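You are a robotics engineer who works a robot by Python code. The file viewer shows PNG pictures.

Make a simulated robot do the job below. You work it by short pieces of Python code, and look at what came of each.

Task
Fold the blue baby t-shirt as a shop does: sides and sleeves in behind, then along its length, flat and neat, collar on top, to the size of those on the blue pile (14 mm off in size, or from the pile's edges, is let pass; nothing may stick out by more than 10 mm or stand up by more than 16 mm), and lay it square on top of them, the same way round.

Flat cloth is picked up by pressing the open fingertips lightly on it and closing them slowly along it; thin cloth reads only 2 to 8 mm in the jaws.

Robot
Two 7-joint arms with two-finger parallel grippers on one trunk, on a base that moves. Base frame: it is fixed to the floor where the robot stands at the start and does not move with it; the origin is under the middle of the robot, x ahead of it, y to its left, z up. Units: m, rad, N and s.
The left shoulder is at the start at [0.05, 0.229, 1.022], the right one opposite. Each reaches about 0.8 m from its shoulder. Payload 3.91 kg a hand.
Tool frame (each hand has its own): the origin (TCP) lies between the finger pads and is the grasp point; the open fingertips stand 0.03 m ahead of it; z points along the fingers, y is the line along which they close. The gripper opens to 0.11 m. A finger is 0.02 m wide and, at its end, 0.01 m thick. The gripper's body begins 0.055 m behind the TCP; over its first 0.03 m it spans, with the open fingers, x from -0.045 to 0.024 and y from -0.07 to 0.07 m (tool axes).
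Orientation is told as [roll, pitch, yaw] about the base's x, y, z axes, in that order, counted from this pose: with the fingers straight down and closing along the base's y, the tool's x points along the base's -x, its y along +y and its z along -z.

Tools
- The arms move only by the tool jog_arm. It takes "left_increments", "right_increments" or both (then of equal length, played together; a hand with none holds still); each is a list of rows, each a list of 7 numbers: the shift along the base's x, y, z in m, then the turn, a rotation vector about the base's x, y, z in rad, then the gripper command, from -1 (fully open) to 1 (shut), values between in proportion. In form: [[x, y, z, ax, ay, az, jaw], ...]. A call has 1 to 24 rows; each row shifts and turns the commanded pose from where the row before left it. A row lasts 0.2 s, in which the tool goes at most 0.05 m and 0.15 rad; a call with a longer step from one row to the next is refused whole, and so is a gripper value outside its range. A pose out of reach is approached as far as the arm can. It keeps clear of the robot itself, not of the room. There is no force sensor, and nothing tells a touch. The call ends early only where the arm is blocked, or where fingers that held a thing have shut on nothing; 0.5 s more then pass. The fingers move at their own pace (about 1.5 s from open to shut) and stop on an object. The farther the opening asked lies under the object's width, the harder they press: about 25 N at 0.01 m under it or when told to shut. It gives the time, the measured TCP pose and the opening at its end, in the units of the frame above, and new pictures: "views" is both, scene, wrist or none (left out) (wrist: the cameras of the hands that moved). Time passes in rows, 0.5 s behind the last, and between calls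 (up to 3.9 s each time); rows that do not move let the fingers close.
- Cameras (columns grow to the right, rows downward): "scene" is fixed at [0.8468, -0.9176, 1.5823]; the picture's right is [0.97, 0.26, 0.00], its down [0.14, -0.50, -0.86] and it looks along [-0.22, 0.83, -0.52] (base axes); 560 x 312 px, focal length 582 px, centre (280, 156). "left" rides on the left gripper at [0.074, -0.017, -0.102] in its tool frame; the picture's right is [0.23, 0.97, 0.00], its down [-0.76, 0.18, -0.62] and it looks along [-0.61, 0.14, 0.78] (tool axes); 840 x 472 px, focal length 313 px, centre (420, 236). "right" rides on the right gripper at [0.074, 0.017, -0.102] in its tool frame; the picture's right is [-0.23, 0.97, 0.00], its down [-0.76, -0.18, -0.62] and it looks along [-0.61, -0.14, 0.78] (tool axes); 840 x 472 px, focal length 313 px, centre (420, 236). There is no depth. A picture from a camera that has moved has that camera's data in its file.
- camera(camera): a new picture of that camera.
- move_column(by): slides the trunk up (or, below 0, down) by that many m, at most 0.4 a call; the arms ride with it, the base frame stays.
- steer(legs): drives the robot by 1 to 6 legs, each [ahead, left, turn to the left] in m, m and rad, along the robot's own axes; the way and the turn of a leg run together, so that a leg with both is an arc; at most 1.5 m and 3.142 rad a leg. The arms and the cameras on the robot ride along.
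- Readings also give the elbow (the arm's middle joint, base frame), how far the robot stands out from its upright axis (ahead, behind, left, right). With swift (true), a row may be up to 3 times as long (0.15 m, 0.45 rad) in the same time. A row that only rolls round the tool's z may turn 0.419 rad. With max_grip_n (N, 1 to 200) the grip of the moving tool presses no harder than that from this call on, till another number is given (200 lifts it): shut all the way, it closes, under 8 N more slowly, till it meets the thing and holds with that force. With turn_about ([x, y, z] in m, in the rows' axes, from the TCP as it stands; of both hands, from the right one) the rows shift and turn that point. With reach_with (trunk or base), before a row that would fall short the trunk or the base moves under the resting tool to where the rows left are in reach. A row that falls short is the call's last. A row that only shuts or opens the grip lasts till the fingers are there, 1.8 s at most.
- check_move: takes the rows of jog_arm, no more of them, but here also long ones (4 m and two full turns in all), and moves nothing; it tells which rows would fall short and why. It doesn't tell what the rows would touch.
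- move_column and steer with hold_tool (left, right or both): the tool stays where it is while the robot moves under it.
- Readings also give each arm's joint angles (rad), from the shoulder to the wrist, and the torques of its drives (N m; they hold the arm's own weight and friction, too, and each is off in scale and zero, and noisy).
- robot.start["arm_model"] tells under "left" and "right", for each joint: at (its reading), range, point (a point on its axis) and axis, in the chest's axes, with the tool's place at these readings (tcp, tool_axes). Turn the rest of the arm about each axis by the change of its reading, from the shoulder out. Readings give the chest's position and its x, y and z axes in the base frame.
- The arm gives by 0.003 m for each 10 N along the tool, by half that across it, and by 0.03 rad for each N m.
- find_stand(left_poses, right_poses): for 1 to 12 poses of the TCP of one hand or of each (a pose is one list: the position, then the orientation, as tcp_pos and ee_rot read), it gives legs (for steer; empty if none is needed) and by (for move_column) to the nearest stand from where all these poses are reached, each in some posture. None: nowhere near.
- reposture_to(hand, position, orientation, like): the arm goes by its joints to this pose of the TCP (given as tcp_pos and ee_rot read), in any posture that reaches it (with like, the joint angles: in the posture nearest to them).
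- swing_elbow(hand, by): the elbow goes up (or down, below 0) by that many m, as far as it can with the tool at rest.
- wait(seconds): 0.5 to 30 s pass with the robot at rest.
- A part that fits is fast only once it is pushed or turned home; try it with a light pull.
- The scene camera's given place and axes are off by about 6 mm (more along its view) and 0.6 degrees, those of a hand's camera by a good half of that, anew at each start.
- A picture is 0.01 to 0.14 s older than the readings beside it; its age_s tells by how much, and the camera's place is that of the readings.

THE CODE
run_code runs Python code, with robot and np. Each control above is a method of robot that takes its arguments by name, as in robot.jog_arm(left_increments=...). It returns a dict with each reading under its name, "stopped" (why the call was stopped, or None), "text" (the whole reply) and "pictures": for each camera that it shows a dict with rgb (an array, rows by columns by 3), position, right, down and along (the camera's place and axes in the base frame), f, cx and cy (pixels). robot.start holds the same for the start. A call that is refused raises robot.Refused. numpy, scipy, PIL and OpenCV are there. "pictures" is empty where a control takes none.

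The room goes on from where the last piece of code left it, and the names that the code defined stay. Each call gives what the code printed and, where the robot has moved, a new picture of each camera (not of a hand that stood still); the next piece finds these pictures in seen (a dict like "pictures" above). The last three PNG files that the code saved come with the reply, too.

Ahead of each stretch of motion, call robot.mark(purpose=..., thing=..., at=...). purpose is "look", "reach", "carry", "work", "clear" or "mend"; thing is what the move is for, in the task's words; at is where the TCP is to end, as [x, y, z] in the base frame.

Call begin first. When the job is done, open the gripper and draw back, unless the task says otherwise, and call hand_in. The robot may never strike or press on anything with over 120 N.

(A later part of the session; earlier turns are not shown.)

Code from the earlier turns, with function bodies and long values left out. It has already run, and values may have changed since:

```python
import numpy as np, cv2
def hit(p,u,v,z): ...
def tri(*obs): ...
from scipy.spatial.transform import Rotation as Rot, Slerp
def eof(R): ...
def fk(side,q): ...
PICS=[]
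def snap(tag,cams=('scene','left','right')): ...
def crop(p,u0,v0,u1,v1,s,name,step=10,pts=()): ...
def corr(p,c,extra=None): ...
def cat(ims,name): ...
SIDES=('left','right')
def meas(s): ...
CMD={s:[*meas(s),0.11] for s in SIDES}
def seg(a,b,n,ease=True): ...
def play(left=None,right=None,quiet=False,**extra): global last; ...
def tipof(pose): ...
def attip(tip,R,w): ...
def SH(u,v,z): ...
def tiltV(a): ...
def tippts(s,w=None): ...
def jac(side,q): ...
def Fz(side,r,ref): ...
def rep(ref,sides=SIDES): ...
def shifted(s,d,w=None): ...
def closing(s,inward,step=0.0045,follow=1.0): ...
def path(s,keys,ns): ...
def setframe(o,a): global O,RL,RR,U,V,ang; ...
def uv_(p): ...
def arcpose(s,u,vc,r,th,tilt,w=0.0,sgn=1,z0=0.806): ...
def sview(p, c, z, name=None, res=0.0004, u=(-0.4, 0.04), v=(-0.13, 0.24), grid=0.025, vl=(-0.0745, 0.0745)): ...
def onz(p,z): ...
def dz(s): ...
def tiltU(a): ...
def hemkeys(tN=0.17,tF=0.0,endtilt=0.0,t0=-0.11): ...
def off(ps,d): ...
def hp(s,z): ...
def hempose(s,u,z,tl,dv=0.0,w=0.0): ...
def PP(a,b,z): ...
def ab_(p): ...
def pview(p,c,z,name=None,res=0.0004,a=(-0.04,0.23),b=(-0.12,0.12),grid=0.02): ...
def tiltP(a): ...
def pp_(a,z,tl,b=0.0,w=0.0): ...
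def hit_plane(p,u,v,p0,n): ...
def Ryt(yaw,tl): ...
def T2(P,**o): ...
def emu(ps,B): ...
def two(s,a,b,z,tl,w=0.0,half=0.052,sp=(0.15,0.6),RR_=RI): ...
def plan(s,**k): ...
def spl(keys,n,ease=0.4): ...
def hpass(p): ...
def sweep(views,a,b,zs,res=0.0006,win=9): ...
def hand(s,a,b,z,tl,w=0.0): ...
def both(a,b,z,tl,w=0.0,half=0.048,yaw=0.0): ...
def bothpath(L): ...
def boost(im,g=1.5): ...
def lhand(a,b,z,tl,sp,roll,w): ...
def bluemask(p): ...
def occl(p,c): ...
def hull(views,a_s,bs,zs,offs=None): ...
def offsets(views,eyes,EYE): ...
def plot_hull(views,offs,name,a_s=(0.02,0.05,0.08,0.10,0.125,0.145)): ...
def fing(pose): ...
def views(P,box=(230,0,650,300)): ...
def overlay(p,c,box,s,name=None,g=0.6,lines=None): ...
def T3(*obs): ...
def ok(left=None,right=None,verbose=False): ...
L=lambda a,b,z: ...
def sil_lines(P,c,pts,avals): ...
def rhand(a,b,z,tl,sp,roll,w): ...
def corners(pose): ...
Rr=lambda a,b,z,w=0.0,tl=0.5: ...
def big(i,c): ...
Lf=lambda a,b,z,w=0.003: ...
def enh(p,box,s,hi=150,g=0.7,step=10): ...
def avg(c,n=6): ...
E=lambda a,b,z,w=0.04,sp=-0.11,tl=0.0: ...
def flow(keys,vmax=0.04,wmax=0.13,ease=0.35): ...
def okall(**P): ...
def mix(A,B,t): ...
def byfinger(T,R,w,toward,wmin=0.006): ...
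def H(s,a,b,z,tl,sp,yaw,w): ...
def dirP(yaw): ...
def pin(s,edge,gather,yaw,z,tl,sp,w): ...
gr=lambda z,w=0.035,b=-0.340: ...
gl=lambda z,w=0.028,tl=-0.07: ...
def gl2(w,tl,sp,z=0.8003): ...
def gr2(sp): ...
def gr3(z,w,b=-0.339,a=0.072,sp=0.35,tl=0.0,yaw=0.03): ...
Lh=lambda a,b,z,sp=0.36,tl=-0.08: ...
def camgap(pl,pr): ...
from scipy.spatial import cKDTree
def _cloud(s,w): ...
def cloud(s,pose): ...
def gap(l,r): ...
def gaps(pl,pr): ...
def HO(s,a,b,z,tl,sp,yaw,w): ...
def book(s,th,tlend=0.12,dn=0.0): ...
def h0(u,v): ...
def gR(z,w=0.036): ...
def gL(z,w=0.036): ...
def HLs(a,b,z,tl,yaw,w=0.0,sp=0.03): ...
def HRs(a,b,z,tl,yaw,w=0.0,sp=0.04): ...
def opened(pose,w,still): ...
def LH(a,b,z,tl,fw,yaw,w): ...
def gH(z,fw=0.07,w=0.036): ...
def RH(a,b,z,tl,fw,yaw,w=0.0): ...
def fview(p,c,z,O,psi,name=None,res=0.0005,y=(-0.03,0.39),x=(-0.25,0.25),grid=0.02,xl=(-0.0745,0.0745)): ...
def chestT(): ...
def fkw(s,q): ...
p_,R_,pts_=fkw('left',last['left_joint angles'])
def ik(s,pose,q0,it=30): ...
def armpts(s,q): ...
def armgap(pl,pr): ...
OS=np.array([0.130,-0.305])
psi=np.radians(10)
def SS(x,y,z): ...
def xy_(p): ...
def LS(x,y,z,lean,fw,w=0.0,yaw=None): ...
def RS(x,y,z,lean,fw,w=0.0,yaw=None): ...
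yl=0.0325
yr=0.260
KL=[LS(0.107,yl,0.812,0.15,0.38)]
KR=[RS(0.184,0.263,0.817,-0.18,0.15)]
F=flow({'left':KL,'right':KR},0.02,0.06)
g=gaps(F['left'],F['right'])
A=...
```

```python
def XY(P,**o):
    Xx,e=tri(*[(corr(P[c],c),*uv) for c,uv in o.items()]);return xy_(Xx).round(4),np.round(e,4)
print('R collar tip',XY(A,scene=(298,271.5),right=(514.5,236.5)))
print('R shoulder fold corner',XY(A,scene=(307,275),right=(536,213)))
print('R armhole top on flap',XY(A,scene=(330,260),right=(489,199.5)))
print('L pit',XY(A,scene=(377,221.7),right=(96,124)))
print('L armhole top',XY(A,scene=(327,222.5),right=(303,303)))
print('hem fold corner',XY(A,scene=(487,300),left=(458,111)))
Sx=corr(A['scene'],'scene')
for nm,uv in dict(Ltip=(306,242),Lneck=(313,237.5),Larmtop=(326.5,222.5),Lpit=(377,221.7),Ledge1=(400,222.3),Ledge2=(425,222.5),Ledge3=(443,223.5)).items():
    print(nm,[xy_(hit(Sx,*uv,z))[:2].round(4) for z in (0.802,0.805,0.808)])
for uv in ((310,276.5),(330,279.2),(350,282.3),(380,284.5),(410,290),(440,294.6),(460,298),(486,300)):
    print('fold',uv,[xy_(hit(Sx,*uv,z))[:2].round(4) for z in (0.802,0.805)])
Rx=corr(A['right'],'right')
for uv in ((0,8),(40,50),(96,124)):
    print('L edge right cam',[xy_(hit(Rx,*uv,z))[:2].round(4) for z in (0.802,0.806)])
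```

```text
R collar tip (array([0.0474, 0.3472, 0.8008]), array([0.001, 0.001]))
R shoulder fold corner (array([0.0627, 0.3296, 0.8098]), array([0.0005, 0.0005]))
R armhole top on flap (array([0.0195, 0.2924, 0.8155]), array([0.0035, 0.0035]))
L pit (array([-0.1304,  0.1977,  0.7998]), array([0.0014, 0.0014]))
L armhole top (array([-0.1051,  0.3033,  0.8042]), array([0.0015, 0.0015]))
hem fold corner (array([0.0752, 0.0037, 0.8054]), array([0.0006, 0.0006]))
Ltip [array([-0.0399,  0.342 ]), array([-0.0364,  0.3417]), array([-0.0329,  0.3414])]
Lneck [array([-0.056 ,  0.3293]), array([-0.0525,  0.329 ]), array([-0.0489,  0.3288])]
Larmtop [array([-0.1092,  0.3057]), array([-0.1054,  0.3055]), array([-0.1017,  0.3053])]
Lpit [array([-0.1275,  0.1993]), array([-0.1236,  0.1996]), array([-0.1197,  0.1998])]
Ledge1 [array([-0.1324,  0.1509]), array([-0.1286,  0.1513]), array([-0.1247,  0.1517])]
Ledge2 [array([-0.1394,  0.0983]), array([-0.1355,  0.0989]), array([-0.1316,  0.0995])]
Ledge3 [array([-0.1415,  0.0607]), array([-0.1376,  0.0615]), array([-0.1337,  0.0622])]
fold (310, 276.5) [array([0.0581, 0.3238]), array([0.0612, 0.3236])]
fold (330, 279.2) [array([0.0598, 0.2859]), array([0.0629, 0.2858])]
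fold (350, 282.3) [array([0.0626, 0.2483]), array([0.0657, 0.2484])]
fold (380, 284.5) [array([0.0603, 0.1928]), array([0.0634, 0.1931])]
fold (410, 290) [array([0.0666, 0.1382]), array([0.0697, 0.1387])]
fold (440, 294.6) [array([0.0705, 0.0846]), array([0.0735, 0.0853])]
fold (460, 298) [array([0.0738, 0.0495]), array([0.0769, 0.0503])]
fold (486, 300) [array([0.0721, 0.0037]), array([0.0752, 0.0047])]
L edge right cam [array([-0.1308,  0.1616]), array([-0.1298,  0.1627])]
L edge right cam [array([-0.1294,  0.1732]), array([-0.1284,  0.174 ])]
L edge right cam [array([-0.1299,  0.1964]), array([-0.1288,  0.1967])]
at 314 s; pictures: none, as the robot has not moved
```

```python
OS=OS+0.005*np.array([np.sin(psi),-np.cos(psi)])
for s in SIDES: print(s,xy_(tipof(CMD[s])))
yl=0.0325;yr=0.258
KL=[LS(0.060,yl,0.828,0.5,0.17),LS(0.085,yl,0.831,0.38,0.26),LS(0.107,yl,0.821,0.25,0.34),LS(0.118,yl,0.811,0.18,0.4)]
KR=[RS(0.015,yr,0.888,0.4,0.15),RS(0.085,yr,0.908,0.2,0.15),RS(0.150,yr,0.872,0.0,0.15),RS(0.181,yr,0.828,-0.1,0.15)]
F=flow({'left':KL,'right':KR},0.025,0.07)
g=gaps(F['left'],F['right']);print(len(g),g.min())
if g.min()>0.03 and okall(**F):
    robot.mark(purpose='mend',thing='right side of the blue baby t-shirt (turn it back to fold it on the right line)',at=[float(x) for x in KR[-1][0]])
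    play(**F)
    A={c:avg(c,4) for c in ('scene','left','right')}; PICS.append(('right side back out',A))
    cat([fview(A[c],c,0.803,OS,psi,None,0.0006,(-0.03,0.39),(-0.17,0.2)) for c in ('scene','left','right')],'a.png')
```

```text
left [0.0429 0.0325 0.8192]
right [-0.0364  0.26    0.8293]
12 0.065
t 317.1 stopped None base [0.3571, -0.0106, -0.061] chest [0.3571, -0.0098, 1.021] out [0.67, 0.3, 0.3, 0.54]
left [0.9752, -0.1476, 0.8385] [0.256, 0.394, -3.014] w 0.0028 elb [0.7147, 0.123, 1.0598]
   q [1.726, -0.183, -1.991, 0.794, -1.4, 0.969, 1.143] tau [16.39, 1.26, 3.27, -3.18, -0.25, -0.27, 0.08]
right [0.7669, -0.2435, 0.8567] [-0.073, 0.152, -3.013] w 0.0024 elb [0.5582, -0.494, 1.0981]
   q [2.021, 0.951, -2.03, 2.061, -1.449, 1.225, 0.855] tau [7.47, -2.41, 8.96, -1.93, 0.03, 0.04, -0.02]
left meas-cmd [-0.0001 -0.0012  0.0007] [-0.002 -0.001 -0.005]
right meas-cmd [ 0.0003  0.0005 -0.0009] [-0.    -0.004  0.01 ]
at 317 s; pictures: scene, right, left, a.png
```

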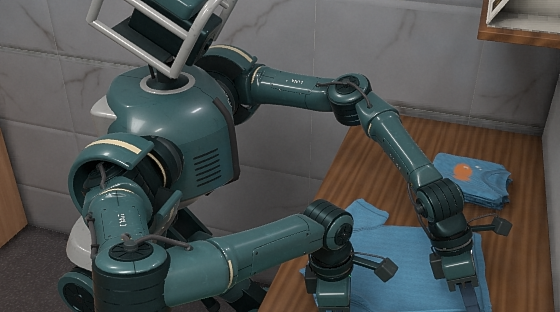

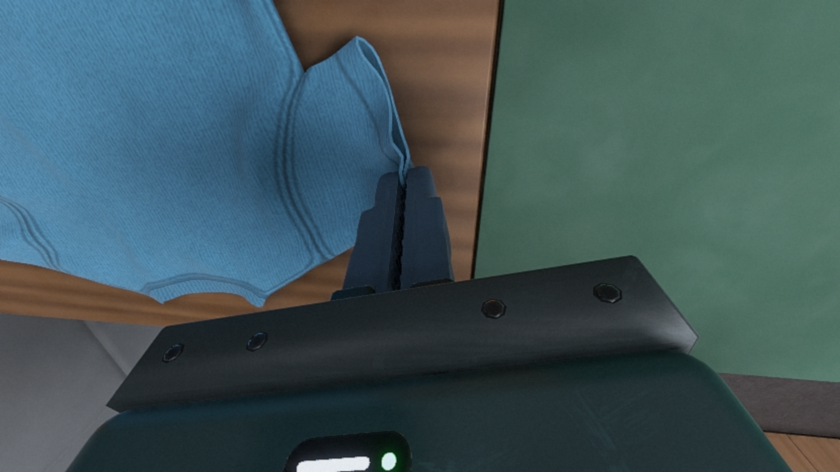

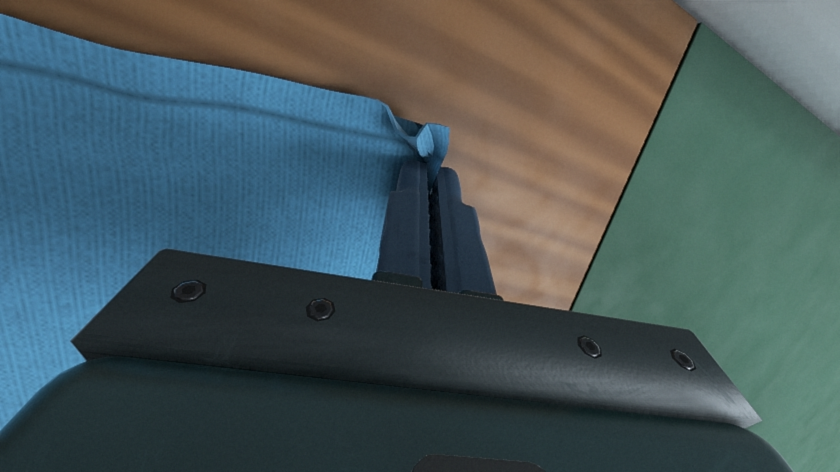

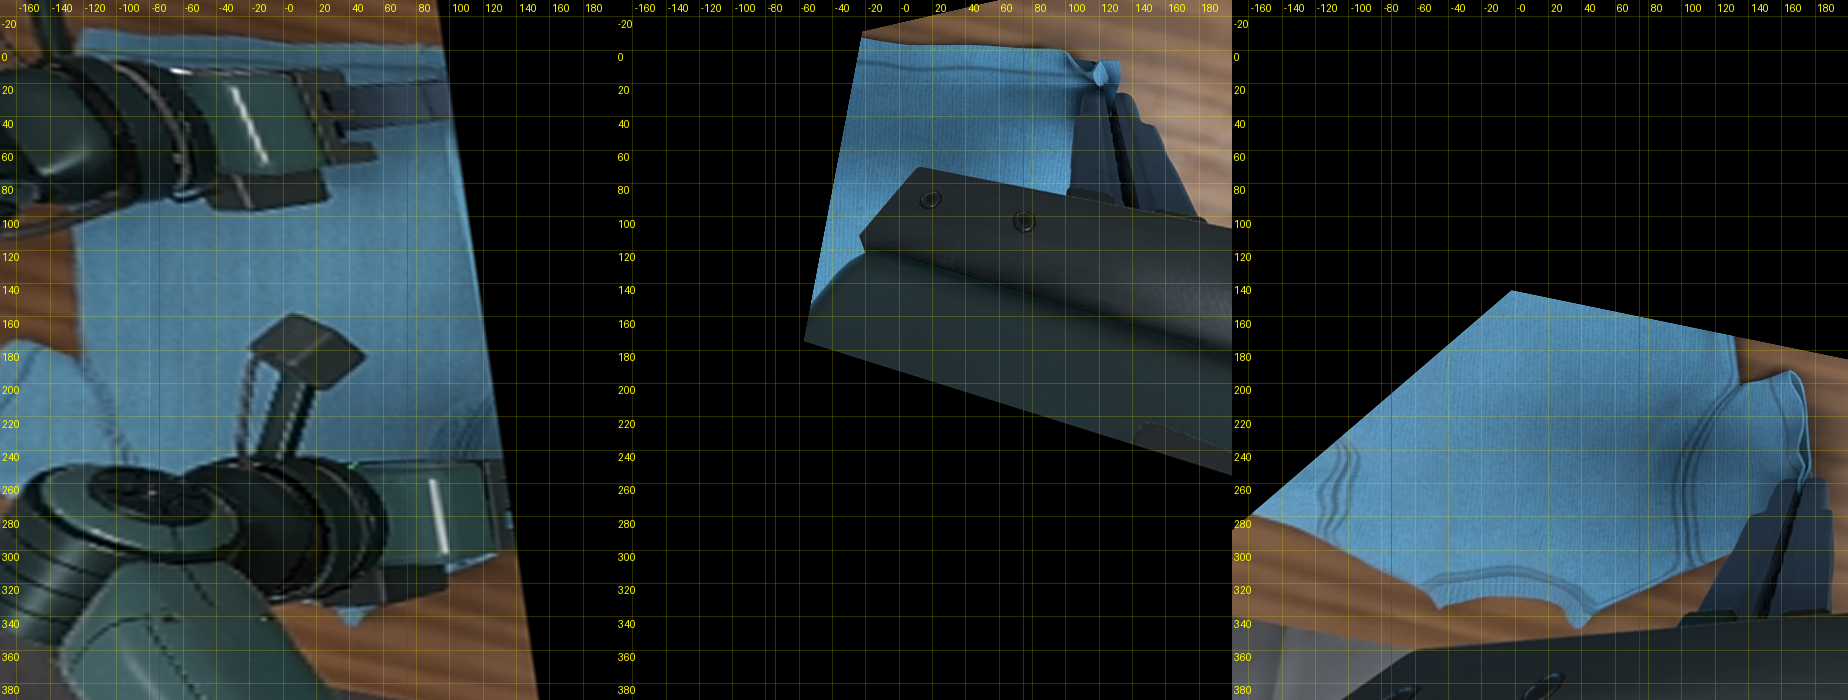

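```python
OS=ab_(SS(0.009,-0.005,0))[:2]; psi=np.radians(7.9); print(OS)
for s in SIDES: print(s,xy_(tipof(CMD[s])))
cat([fview(A[c],c,0.803,OS,psi,None,0.0005,(-0.03,0.39),(-0.22,0.2)) for c in ('scene','right')],'a.png')
```

```text
[ 0.1374 -0.3179]
left [0.1103 0.0335 0.811 ]
right [0.1815 0.2565 0.828 ]
at 317 s; pictures: a.png
```

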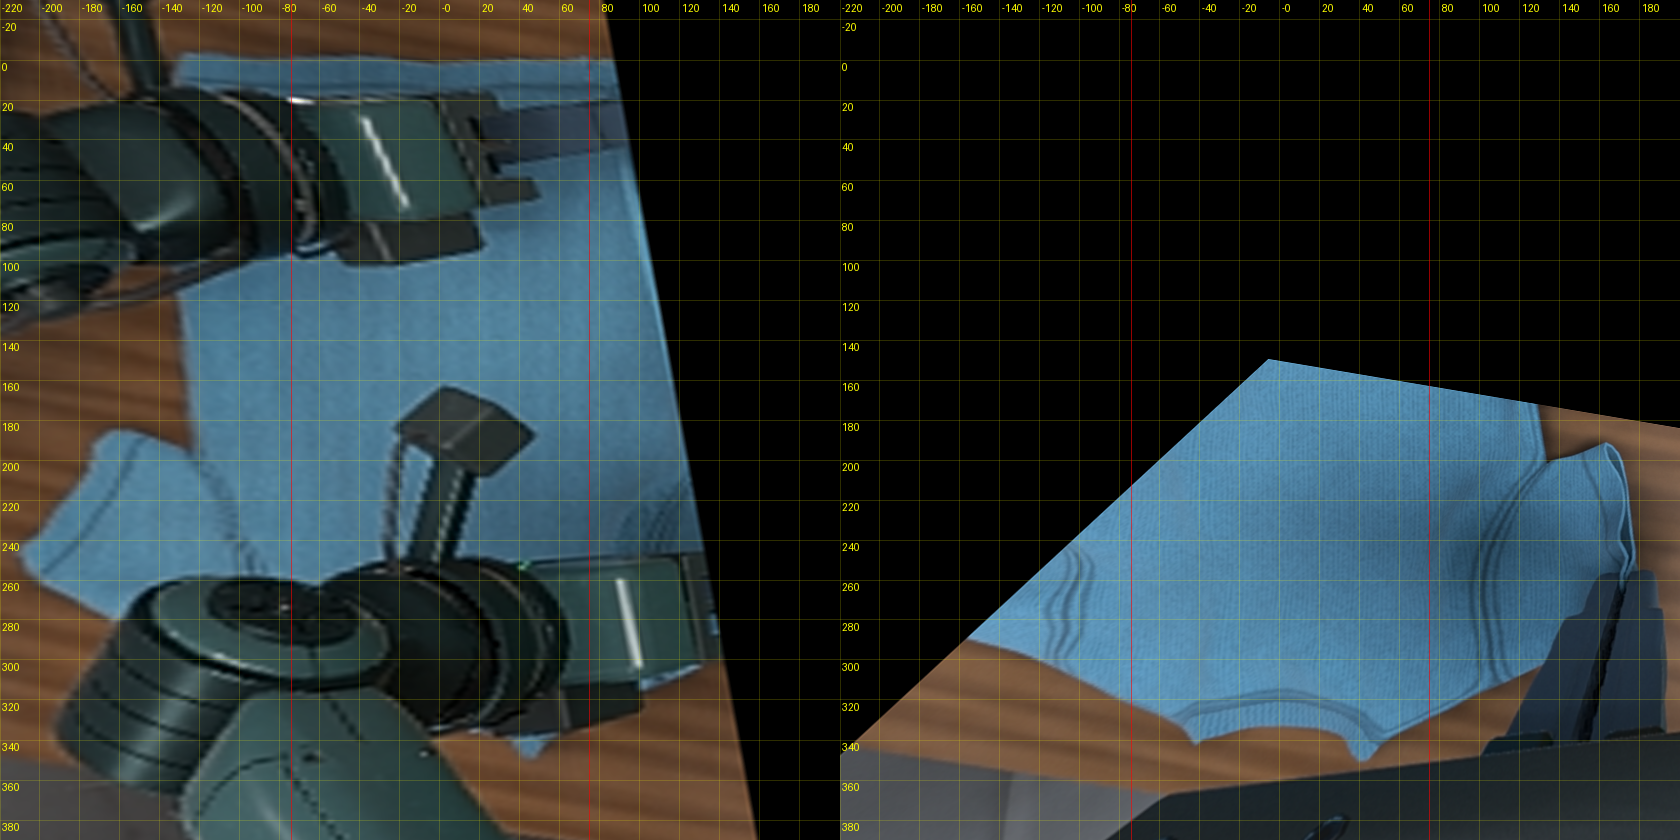

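```python
yl=0.0335;yr=0.2555
hx=[(0.106,0.818),(0.098,0.825),(0.086,0.829),(0.072,0.829),(0.060,0.826),(0.049,0.821),(0.041,0.817)]
sx=[(0.152,0.857),(0.112,0.875),(0.072,0.875),(0.037,0.862),(0.010,0.846),(-0.010,0.833),(-0.023,0.824)]
ln=[0.1,0.3,0.48,0.58,0.6,0.6,0.6]; ll=[0.25,0.36,0.48,0.58,0.65,0.7,0.7]; fwl=[0.36,0.3,0.23,0.16,0.12,0.09,0.07]
KL=[LS(x,yl,z,l,f) for (x,z),l,f in zip(hx,ll,fwl)]; KR=[RS(x,yr,z,l,0.15) for (x,z),l in zip(sx,ln)]
F=flow({'left':KL,'right':KR},0.018,0.07)
g=gaps(F['left'],F['right']);ag=armgap(KL,KR)[0];print(len(g),g.min(),ag,[corners(k)[0][:,2].min().round(3) for k in (KL[-1],KR[-1])])
if g.min()>0.03 and ag.min()>0.13 and okall(**F):
    robot.mark(purpose='work',thing='right side and sleeve of the blue baby t-shirt (fold in)',at=[float(x) for x in KR[-1][0]])
    play(**F)
    A={c:avg(c,4) for c in ('scene','left','right')}; PICS.append(('right side over 2',A))
    cat([fview(A[c],c,0.805,OS,psi,None,0.0005,(-0.03,0.39),(-0.16,0.14)) for c in ('scene','left','right')],'a.png')
```

```text
15 0.055 [0.194 0.182 0.168 0.156 0.151 0.15  0.144] [np.float64(0.833), np.float64(0.845)]
t 320.6 stopped None base [0.357, -0.0106, -0.061] chest [0.3572, -0.0098, 1.0217] out [0.71, 0.3, 0.35, 0.3]
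left [0.9784, -0.0645, 0.84] [0.712, 0.072, -3.063] w 0.0028 elb [0.7291, 0.2509, 1.0079]
   q [1.531, 0.239, -1.634, 0.946, -1.056, 0.946, 0.635] tau [16.53, -0.34, 5.21, -1.37, 0.43, -0.18, 0.07]
right [0.7499, -0.0195, 0.8476] [0.618, 0.147, -3.053] w 0.0024 elb [0.6749, -0.1771, 1.1359]
   q [1.99, -0.208, -2.035, 1.555, -1.316, 1.669, 1.482] tau [8.65, 4.87, 6.56, -3.08, -0.12, 0.43, 0.13]
left meas-cmd [-0.0002 -0.0005  0.0003] [-0.002 -0.003 -0.002]
right meas-cmd [-0.0004  0.0008 -0.0005] [0.003 0.002 0.007]
at 321 s; pictures: scene, right, left, a.png
```

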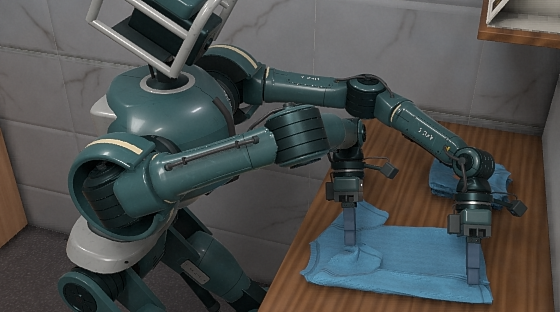

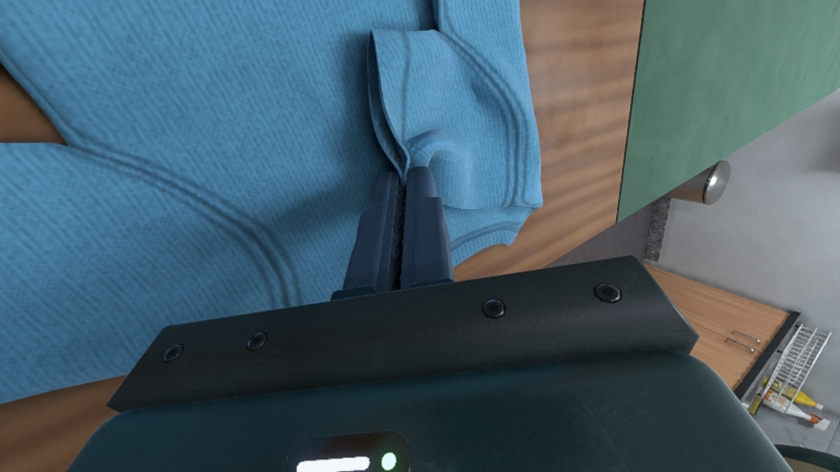

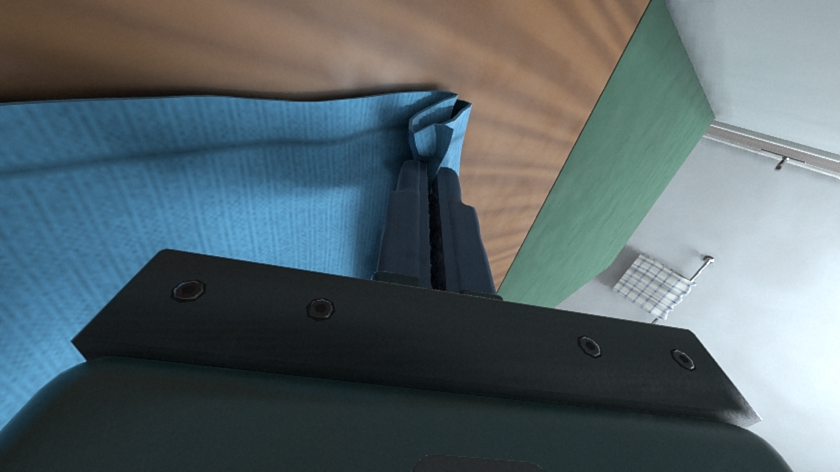

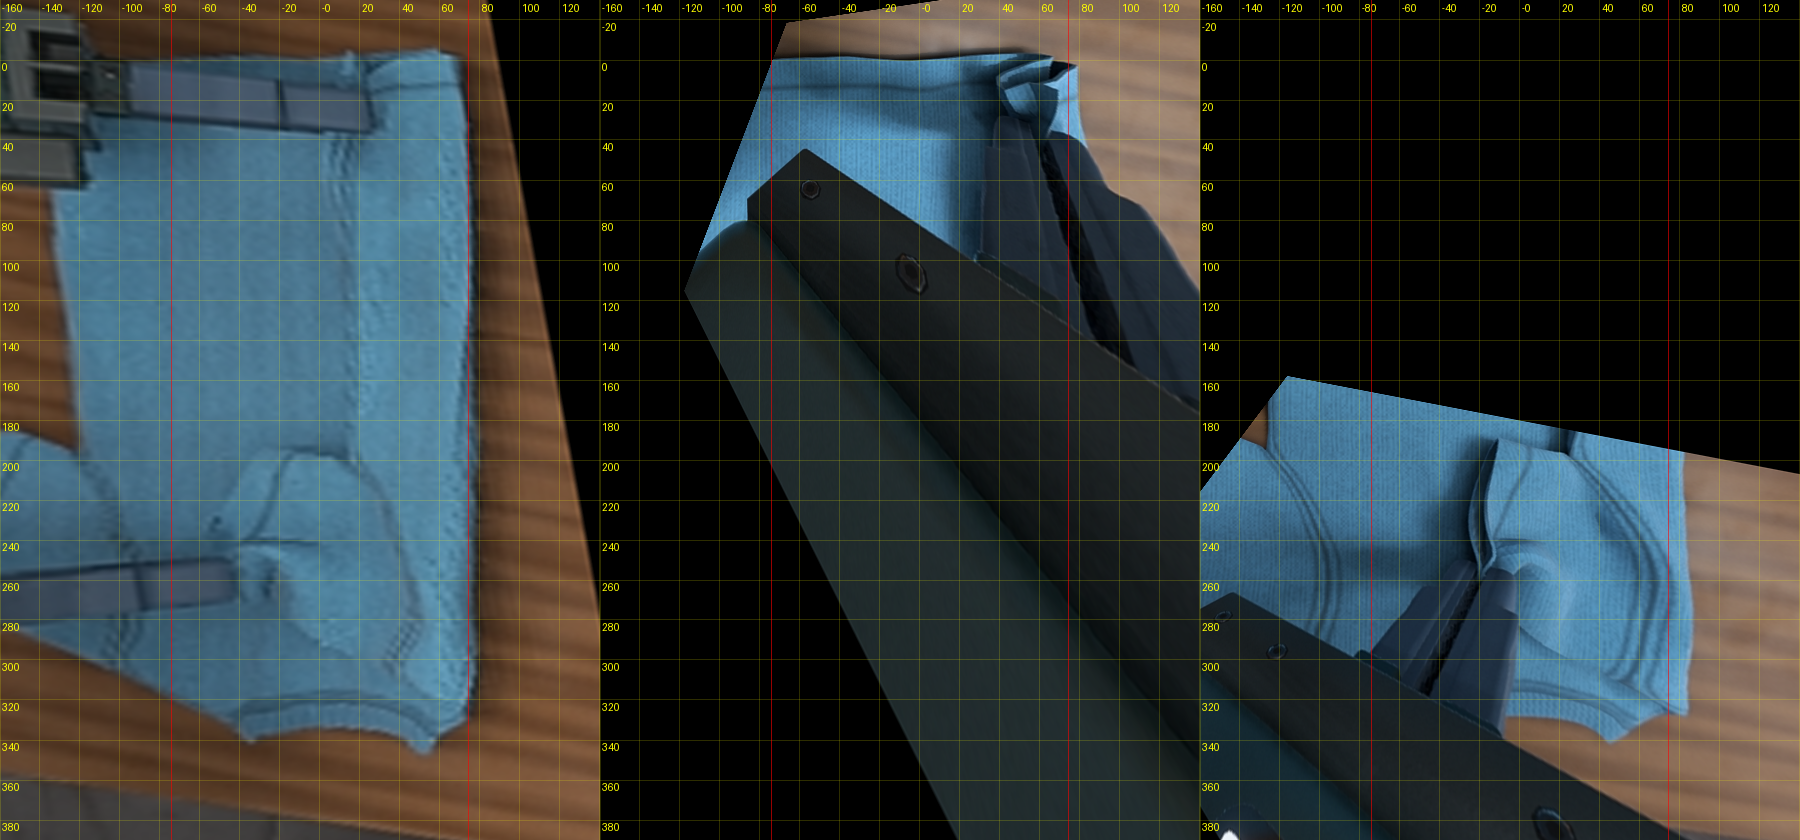

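```python
def pose7(p): return [*map(float,p[0]),*map(float,eof(p[1]))]
Lp=[LS(-0.19,0.252,0.80,0.05,0.03),LS(-0.07,0.252,0.875,-0.45,0.15),LS(0.03,0.252,0.83,-0.55,0.15),LS(0.07,0.252,0.85,-0.3,0.15)]
Rp=[RS(-0.122,0.03,0.80,0.04,0.08),RS(-0.07,0.03,0.83,-0.55,0.15),RS(-0.04,0.03,0.817,-0.7,0.07)]
for p in Lp+Rp: print(ab_(tipof(p)))
r=robot.find_stand(left_poses=[pose7(p) for p in Lp],right_poses=[pose7(p) for p in Rp]);print(r['text'])
# own estimate: shoulder-to-wrist distances for a lateral shift
def swd(s,pose,shift=0.0,fw=0.0):
    c,Rc=chestT(); q=last[s+'_joint angles']; pts=fkw(s,q)[2]
    sh=pts[1]+Rc[:,1]*shift+Rc[:,0]*fw
    return np.linalg.norm(pose[0]-0.19*pose[1][:,2]-sh)
print('ref: pinch hem',swd('left',gH(0.7957)))
for sh in (0.1,0.14,0.18,0.22):
    print(sh,np.round([swd('left',p,sh) for p in Lp],3),np.round([swd('right',p,sh) for p in Rp],3))
```

```text
[-0.1384 -0.1644  0.8   ]
[-0.1219 -0.2832  0.875 ]
[-0.1081 -0.3823  0.83  ]
[-0.1026 -0.4219  0.85  ]
[ 0.0909 -0.2012  0.8   ]
[ 0.098  -0.2527  0.83  ]
[ 0.1021 -0.2824  0.817 ]
legs: None
by: None
ref: pinch hem 0.5921653021802776
0.1 [0.357 0.506 0.608 0.598] [0.601 0.561 0.58 ]
0.14 [0.376 0.537 0.641 0.631] [0.584 0.556 0.579]
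0.18 [0.398 0.568 0.675 0.665] [0.57  0.554 0.581]
0.22 [0.423 0.601 0.71  0.7  ] [0.558 0.554 0.585]
at 321 s; pictures: scene
```

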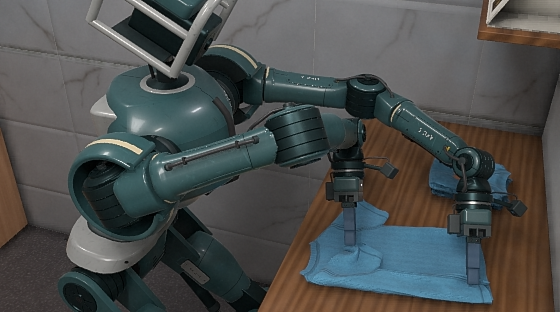

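```python
rS=dirP(psi-np.pi/2)
def LF(x,y,z,lean,fw,w,side): return byfinger(SS(x,y,z),LS(0,0,0,lean,fw)[1],w,side*rS,0.004)
def RF(x,y,z,lean,fw,w,side): return byfinger(SS(x,y,z),RS(0,0,0,lean,fw)[1],w,side*rS,0.004)
def fxy(p): 
    t=tipof(p); return [xy_(t+sg*p[1][:,1]*(max(p[2],0.004)/2+0.005)).round(4) for sg in (-1,1)]
print(fxy(CMD['left']),fxy(CMD['right']))
l1=LF(0.034,yl,0.8085,0.7,0.07,0.0,-1); l2=LF(0.032,yl,0.8085,0.65,0.07,0.018,-1); l3=LF(-0.012,yl,0.808,0.25,0.07,0.018,-1)
r1=RF(-0.031,yr,0.814,0.6,0.15,0.0,-1); r2=RF(-0.033,yr,0.814,0.55,0.13,0.020,-1); r3=RF(-0.082,yr,0.812,0.15,0.08,0.020,-1)
print(fxy(l2),fxy(l3),fxy(r2),fxy(r3))
l4=LS(-0.06,0.032,0.845,0.05,0.06,0.03); l5=LS(-0.122,0.030,0.855,0.04,0.05,0.036)
r4=RS(-0.085,0.258,0.85,0.0,0.06,0.028); r5=RS(-0.09,0.26,0.88,-0.15,0.06,0.036)
KL=[l1,l2,l3,l4,l5];KR=[r1,r2,r3,r4,r5]
print(gaps(KL,KR),armgap(KL,KR)[0],ok(left=KL,right=KR))
```

```text
[array([0.0357, 0.0332, 0.8125]), array([0.0463, 0.0338, 0.8215])] [array([-0.0287,  0.2549,  0.82  ]), array([-0.0173,  0.2561,  0.828 ])]
[array([0.032 , 0.0335, 0.8085]), array([0.0541, 0.0347, 0.8256])] [array([-0.012 ,  0.0335,  0.808 ]), array([0.0151, 0.034 , 0.8152])] [array([-0.033 ,  0.2555,  0.814 ]), array([-0.0077,  0.2575,  0.83  ])] [array([-0.082 ,  0.2555,  0.812 ]), array([-0.0524,  0.2559,  0.8168])]
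[0.082 0.08  0.076 0.076 0.088] [0.144 0.146 0.137 0.155 0.211] True
at 321 s; pictures: scene
```

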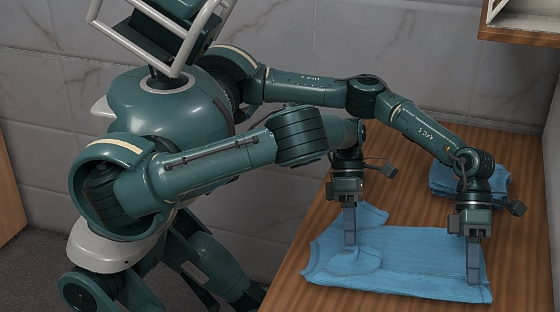

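```python
robot.mark(purpose='clear',thing='right side of the blue baby t-shirt',at=[float(x) for x in r4[0]])
pl=[mix(CMD['left'],l1,0.5),l1,mix(l1,l2,0.5),l2,l2]; pr=[mix(CMD['right'],r1,0.5),r1,mix(r1,r2,0.5),r2,r2]
sv={s:list(CMD[s]) for s in SIDES}; CMD['left']=l2;CMD['right']=r2
Fb=flow({'left':[l3,l4,l5],'right':[r3,r4,r5]},0.016,0.085,0.2); CMD.update(sv)
pl+=Fb['left'];pr+=Fb['right'];print(len(pl))
if okall(left=pl,right=pr):
    play(pl,pr)
    A={c:avg(c,4) for c in ('scene','left','right')}; PICS.append(('right side released',A))
    cat([fview(A[c],c,0.805,OS,psi,None,0.0006,(-0.03,0.39),(-0.23,0.12)) for c in ('scene','left','right')],'a.png')
```

```text
19
t 325.3 stopped None base [0.357, -0.0106, -0.061] chest [0.357, -0.0099, 1.0208] out [0.7, 0.3, 0.37, 0.32]
left [0.9706, 0.0794, 0.886] [0.052, 0.054, -3.067] w 0.0347 elb [0.718, 0.2668, 1.0941]
   q [1.84, 0.284, -1.936, 0.988, -1.197, 1.408, 0.773] tau [16.49, -0.38, 4.25, -3.07, -0.09, 0.24, 0.13]
right [0.7444, 0.0249, 0.9095] [-0.145, 0.063, -3.053] w 0.0357 elb [0.6801, -0.2971, 1.127]
   q [1.934, 0.188, -1.71, 1.742, -1.26, 1.293, 1.36] tau [8.9, 0.87, 8.78, -3.25, -0.06, -0.12, 0.09]
left meas-cmd [ 0.0001 -0.0013  0.0011] [-0.005 -0.005 -0.006]
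right meas-cmd [ 0.0004  0.0002 -0.0001] [ 0.004 -0.003  0.008]
at 325 s; pictures: scene, right, left, a.png
```

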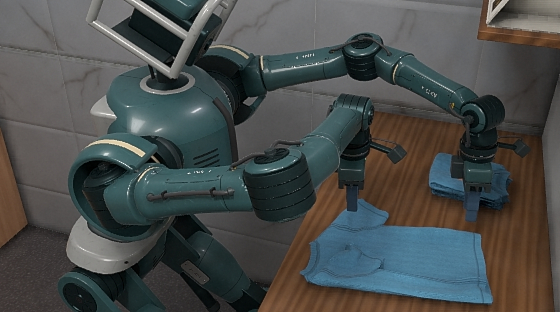

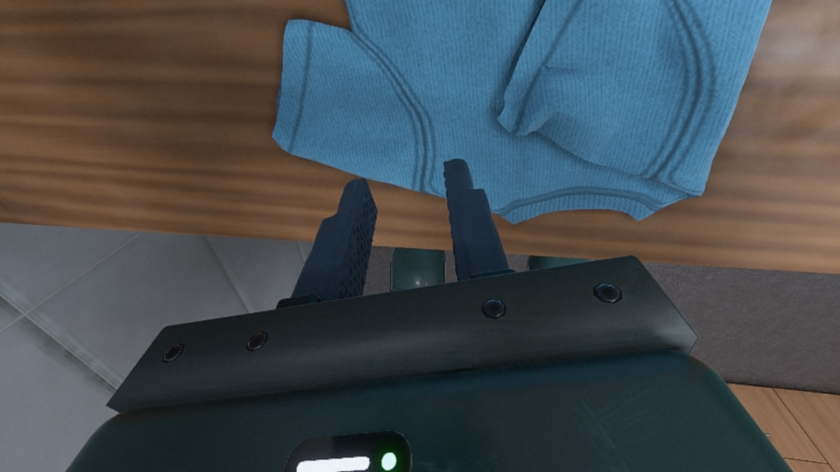

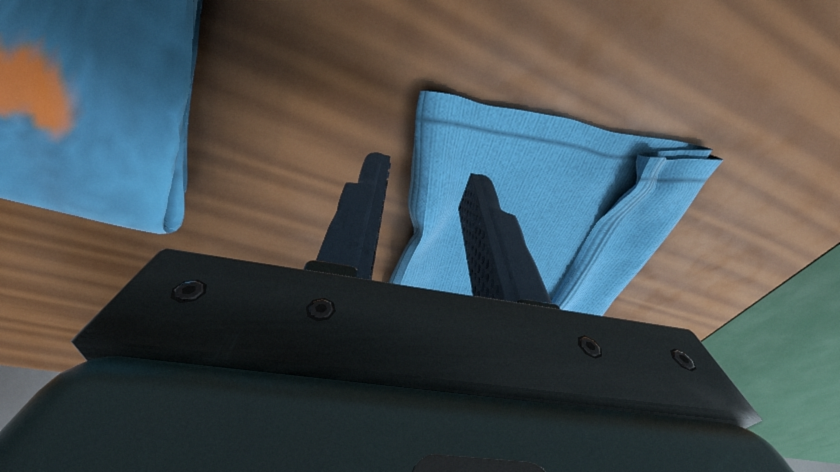

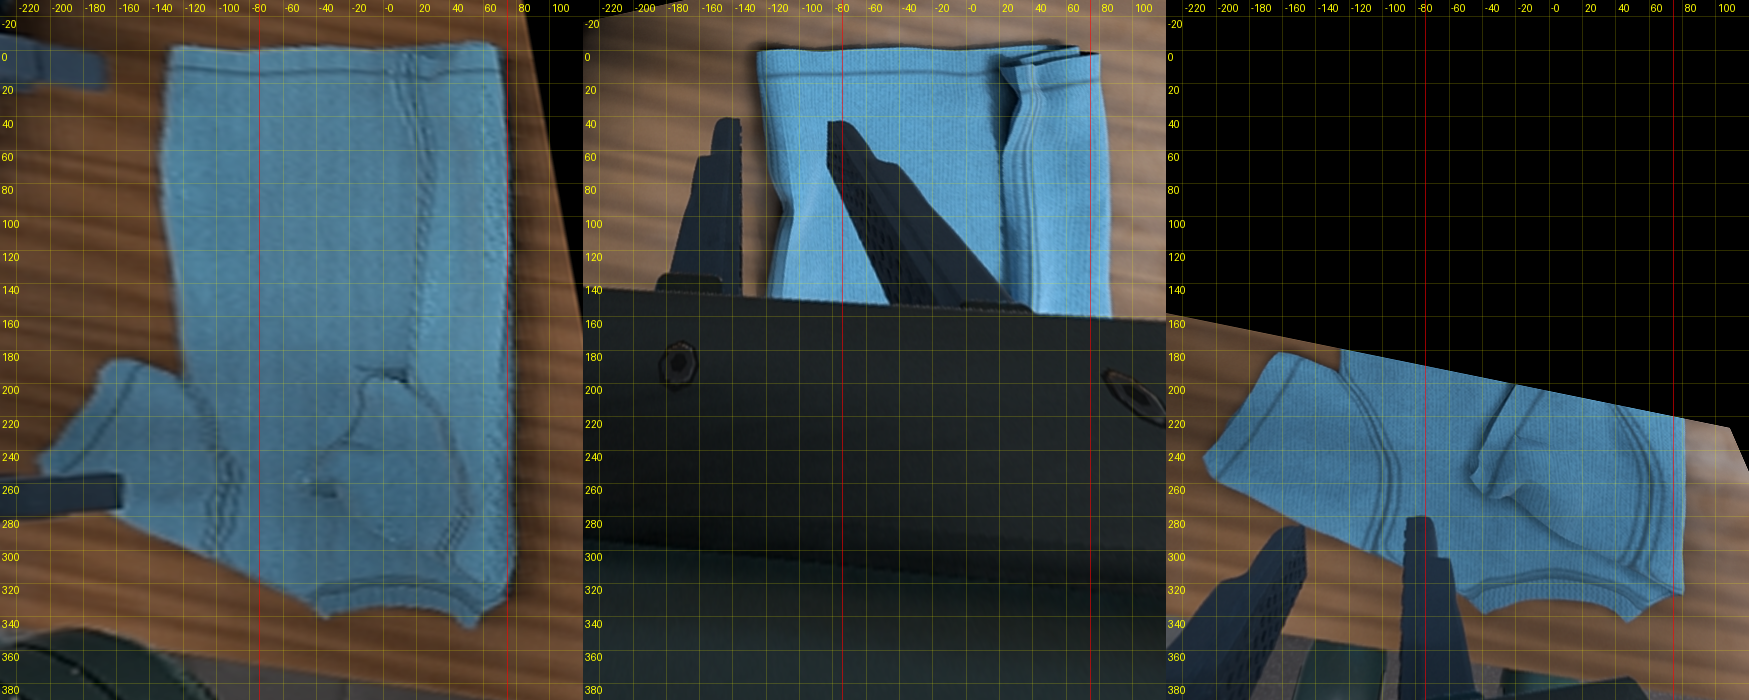

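```python
cat([crop(A['right'],470,0,620,180,5,None,10),crop(A['scene'],325,235,395,285,12,None,10)],'a.png')
cat([crop(A['left'],380,75,480,290,4,None,10),crop(A['left'],580,120,740,290,5,None,10)],'b.png')
print('L hem corner',XY(A,scene=(481,234.5),left=(421,91)))
print('R fold corner',XY(A,scene=(493,302.5),left=(722,159)))
print('L cuff top',XY(A,scene=(358,199),right=(272,138)))
print('L cuff under',XY(A,scene=(388,213),right=(289,20)))
print('L pit',XY(A,scene=(383.5,226),right=(351,30)))
print('L collar tip',XY(A,scene=(309.5,246),right=(512,224)))
print('R collar tip',XY(A,scene=(300.5,275),right=(638,220)))
print('R shoulder',XY(A,scene=(309,282),right=(703,194)))
crop(A['scene'],295,190,505,310,7,'c.png',10)
```

```text
L hem corner (array([-0.1249, -0.001 ,  0.8067]), array([0.0019, 0.0019]))
R fold corner (array([ 0.0718, -0.0008,  0.8112]), array([0.0015, 0.0015]))
L cuff top (array([-0.2214,  0.2521,  0.7904]), array([0.0036, 0.0036]))
L cuff under (array([-0.1598,  0.1845,  0.8089]), array([0.0031, 0.0031]))
L pit (array([-0.1298,  0.194 ,  0.7956]), array([0.001, 0.001]))
L collar tip (array([-0.0396,  0.3425,  0.7954]), array([0.0019, 0.0019]))
R collar tip (array([0.0498, 0.3469, 0.7975]), array([0.0011, 0.0011]))
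R shoulder (array([0.0786, 0.3248, 0.8087]), array([0.0014, 0.0014]))
at 325 s; pictures: a.png, b.png, c.png
```

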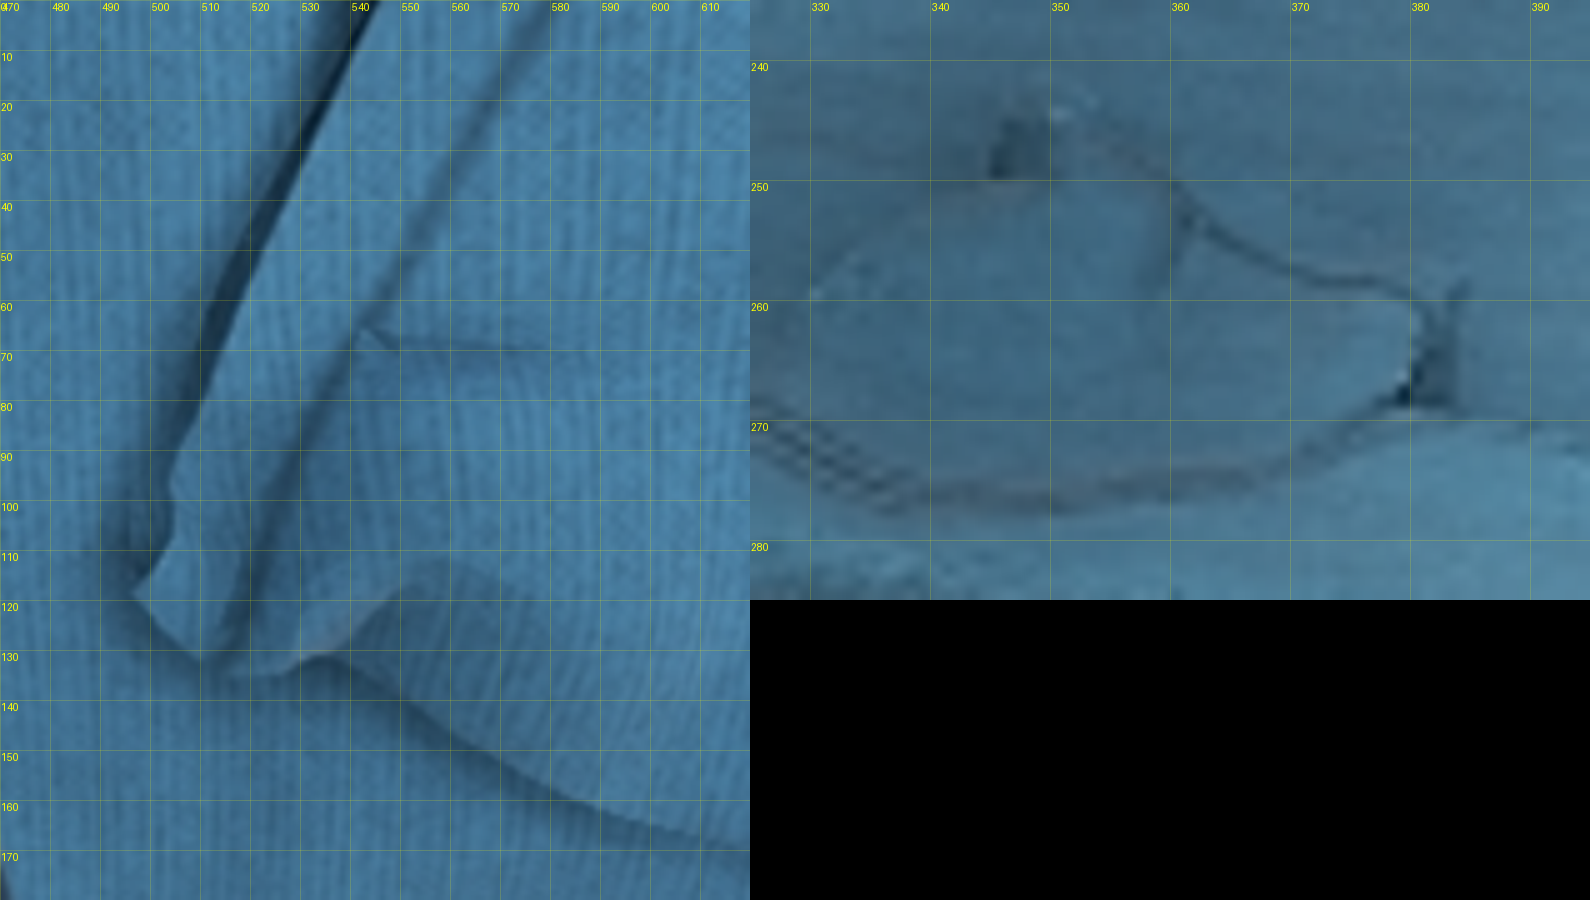

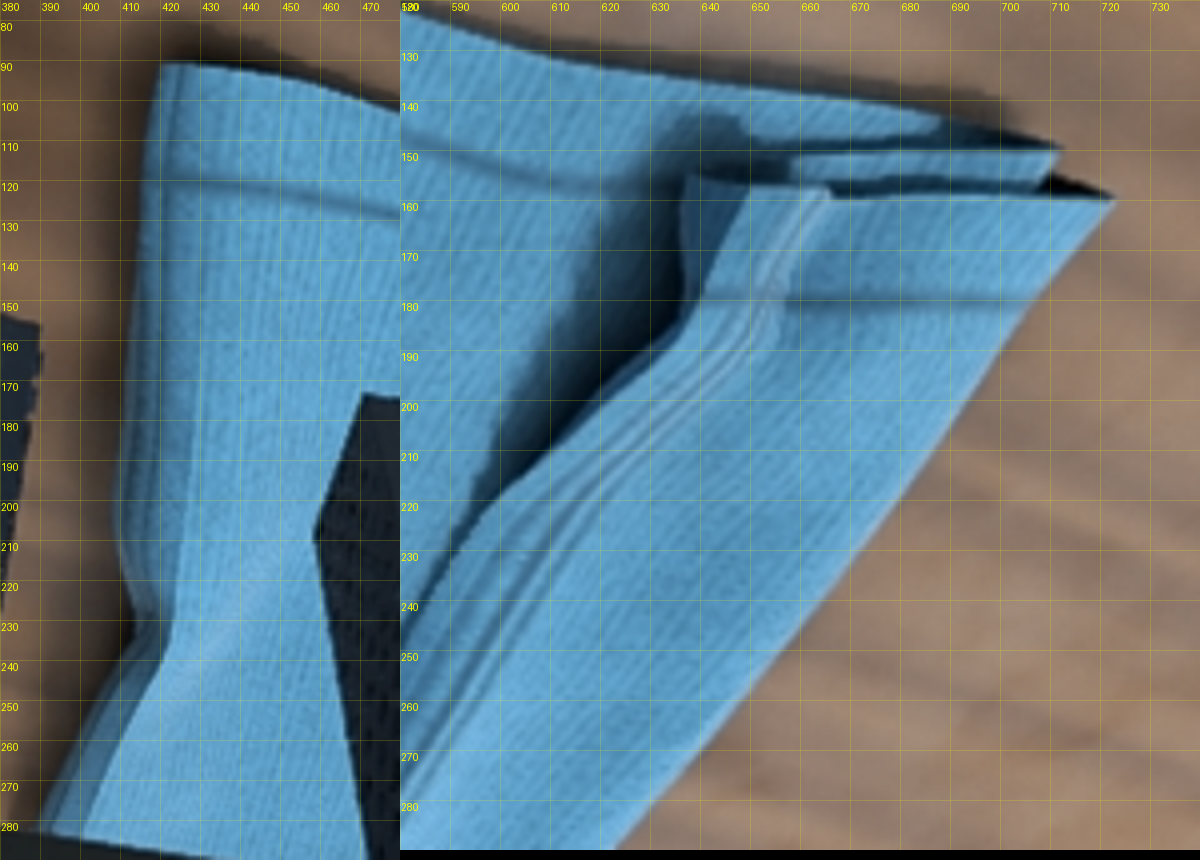

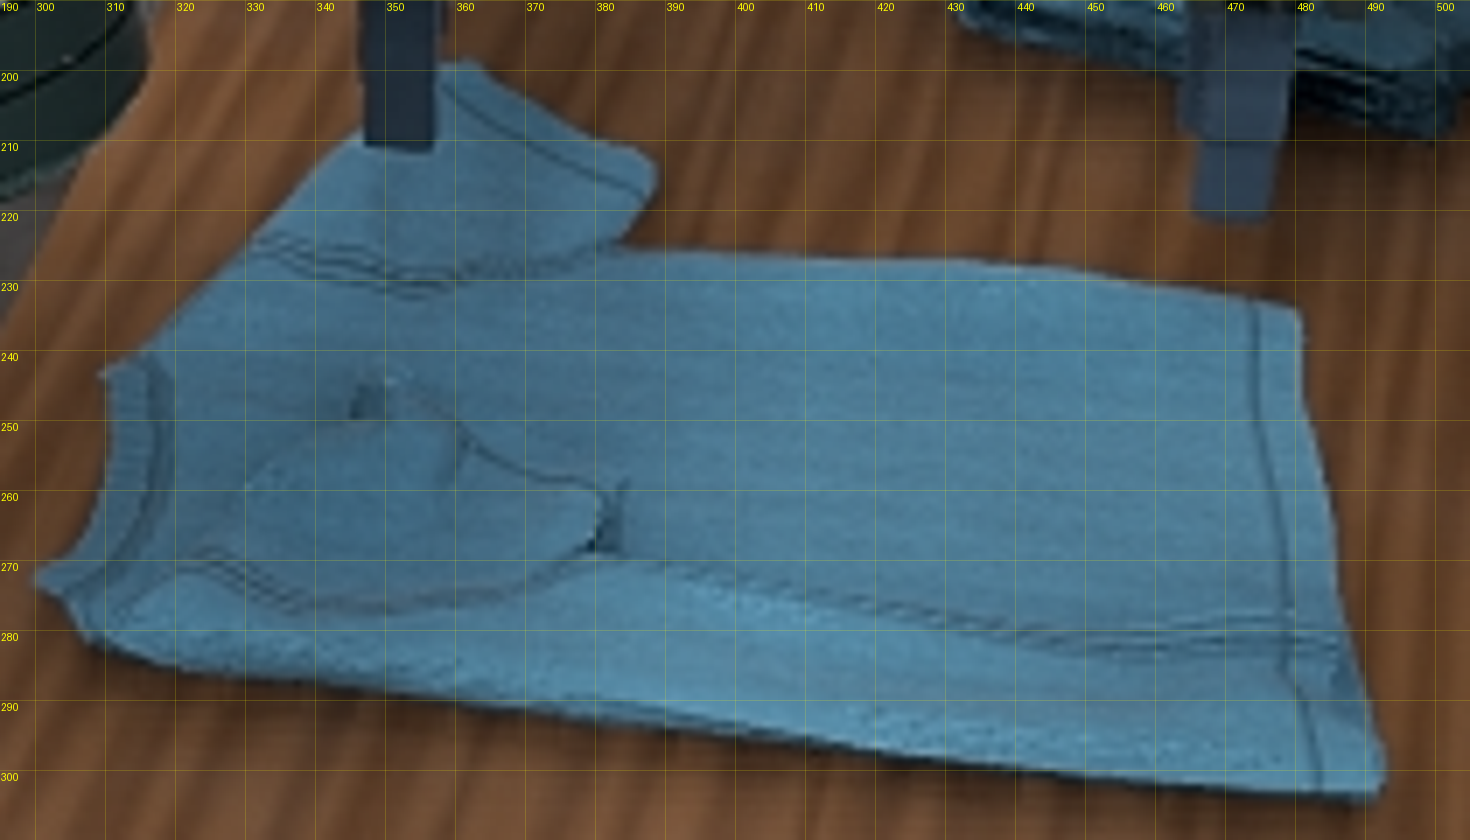

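```python
ylh=0.028
def gLH(z,w=0.036): return LF(-0.096,ylh,z,0.045,0.04,w,+1)
def gRS(z,w=0.036): return RF(-0.178,0.250,z,0.05,0.03,w,+1)
print(fxy(gLH(0.8)),fxy(gRS(0.8)))
Llean=LS(-0.102,ylh,0.812,0.38,0.04)   # fingers lean inward: wrist to the left
print('body low',corners(Llean)[0].round(3))
print(armgap([gLH(0.8),Llean,Llean],[CMD['right'],RS(-0.15,0.25,0.85,0,0.03,0.036),gRS(0.8)])[0],gap(Llean,gRS(0.8)))
pl=flow({'left':[gLH(0.822),gLH(0.811)]},0.016,0.06)['left']+seg(gLH(0.811),gLH(0.7995),3)
if okall(left=pl+[gLH(0.795)]):
    robot.mark(purpose='reach',thing='left hem corner of the blue baby t-shirt',at=[float(x) for x in gLH(0.797)[0]])
    play(left=pl); ref=last; rep(ref,('left',))
    P=snap('on left hem',('left','scene')); crop(P['left'],320,60,540,290,4,'a.png',0)
```

```text
[array([-0.1419,  0.0279,  0.7977]), array([-0.096,  0.028,  0.8  ])] [array([-0.2239,  0.2499,  0.7975]), array([-0.178,  0.25 ,  0.8  ])]
body low [[ 0.036 -0.131  0.863]
 [ 0.033 -0.12   0.89 ]
 [ 0.051 -0.26   0.915]
 [ 0.049 -0.249  0.943]
 [ 0.104 -0.122  0.865]
 [ 0.101 -0.111  0.893]
 [ 0.12  -0.251  0.918]
 [ 0.117 -0.24   0.946]]
[0.206 0.175 0.131] 0.07489463458598901
t 326.9 stopped None base [0.3571, -0.0106, -0.061] chest [0.357, -0.0098, 1.0208] out [0.7, 0.3, 0.37, 0.32]
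left [0.9726, 0.0765, 0.8293] [0.052, 0.045, -3.067] w 0.0347 elb [0.725, 0.2628, 1.0659]
   q [1.744, 0.272, -1.957, 0.976, -1.232, 1.323, 0.773] tau [15.79, 0.15, 3.95, -3.05, -0.08, 0.04, 0.07]
right [0.7444, 0.0253, 0.9092] [-0.144, 0.063, -3.053] w 0.0357 elb [0.6801, -0.2971, 1.127]
   q [1.932, 0.187, -1.71, 1.742, -1.26, 1.293, 1.36] tau [8.98, 2.0, 8.66, -3.09, 0.0, -0.04, 0.02]
left meas-cmd [-0.0005 -0.0015  0.001 ] [-0.001 -0.005 -0.006]
left tip z cmd 0.7983 meas 0.7994 d [-0.0005 -0.0015  0.001 ] Fz -0.0 [15.79, 0.15, 3.95, -3.05, -0.08, 0.04, 0.07] w 0.0347
at 327 s; pictures: scene, left, a.png
```

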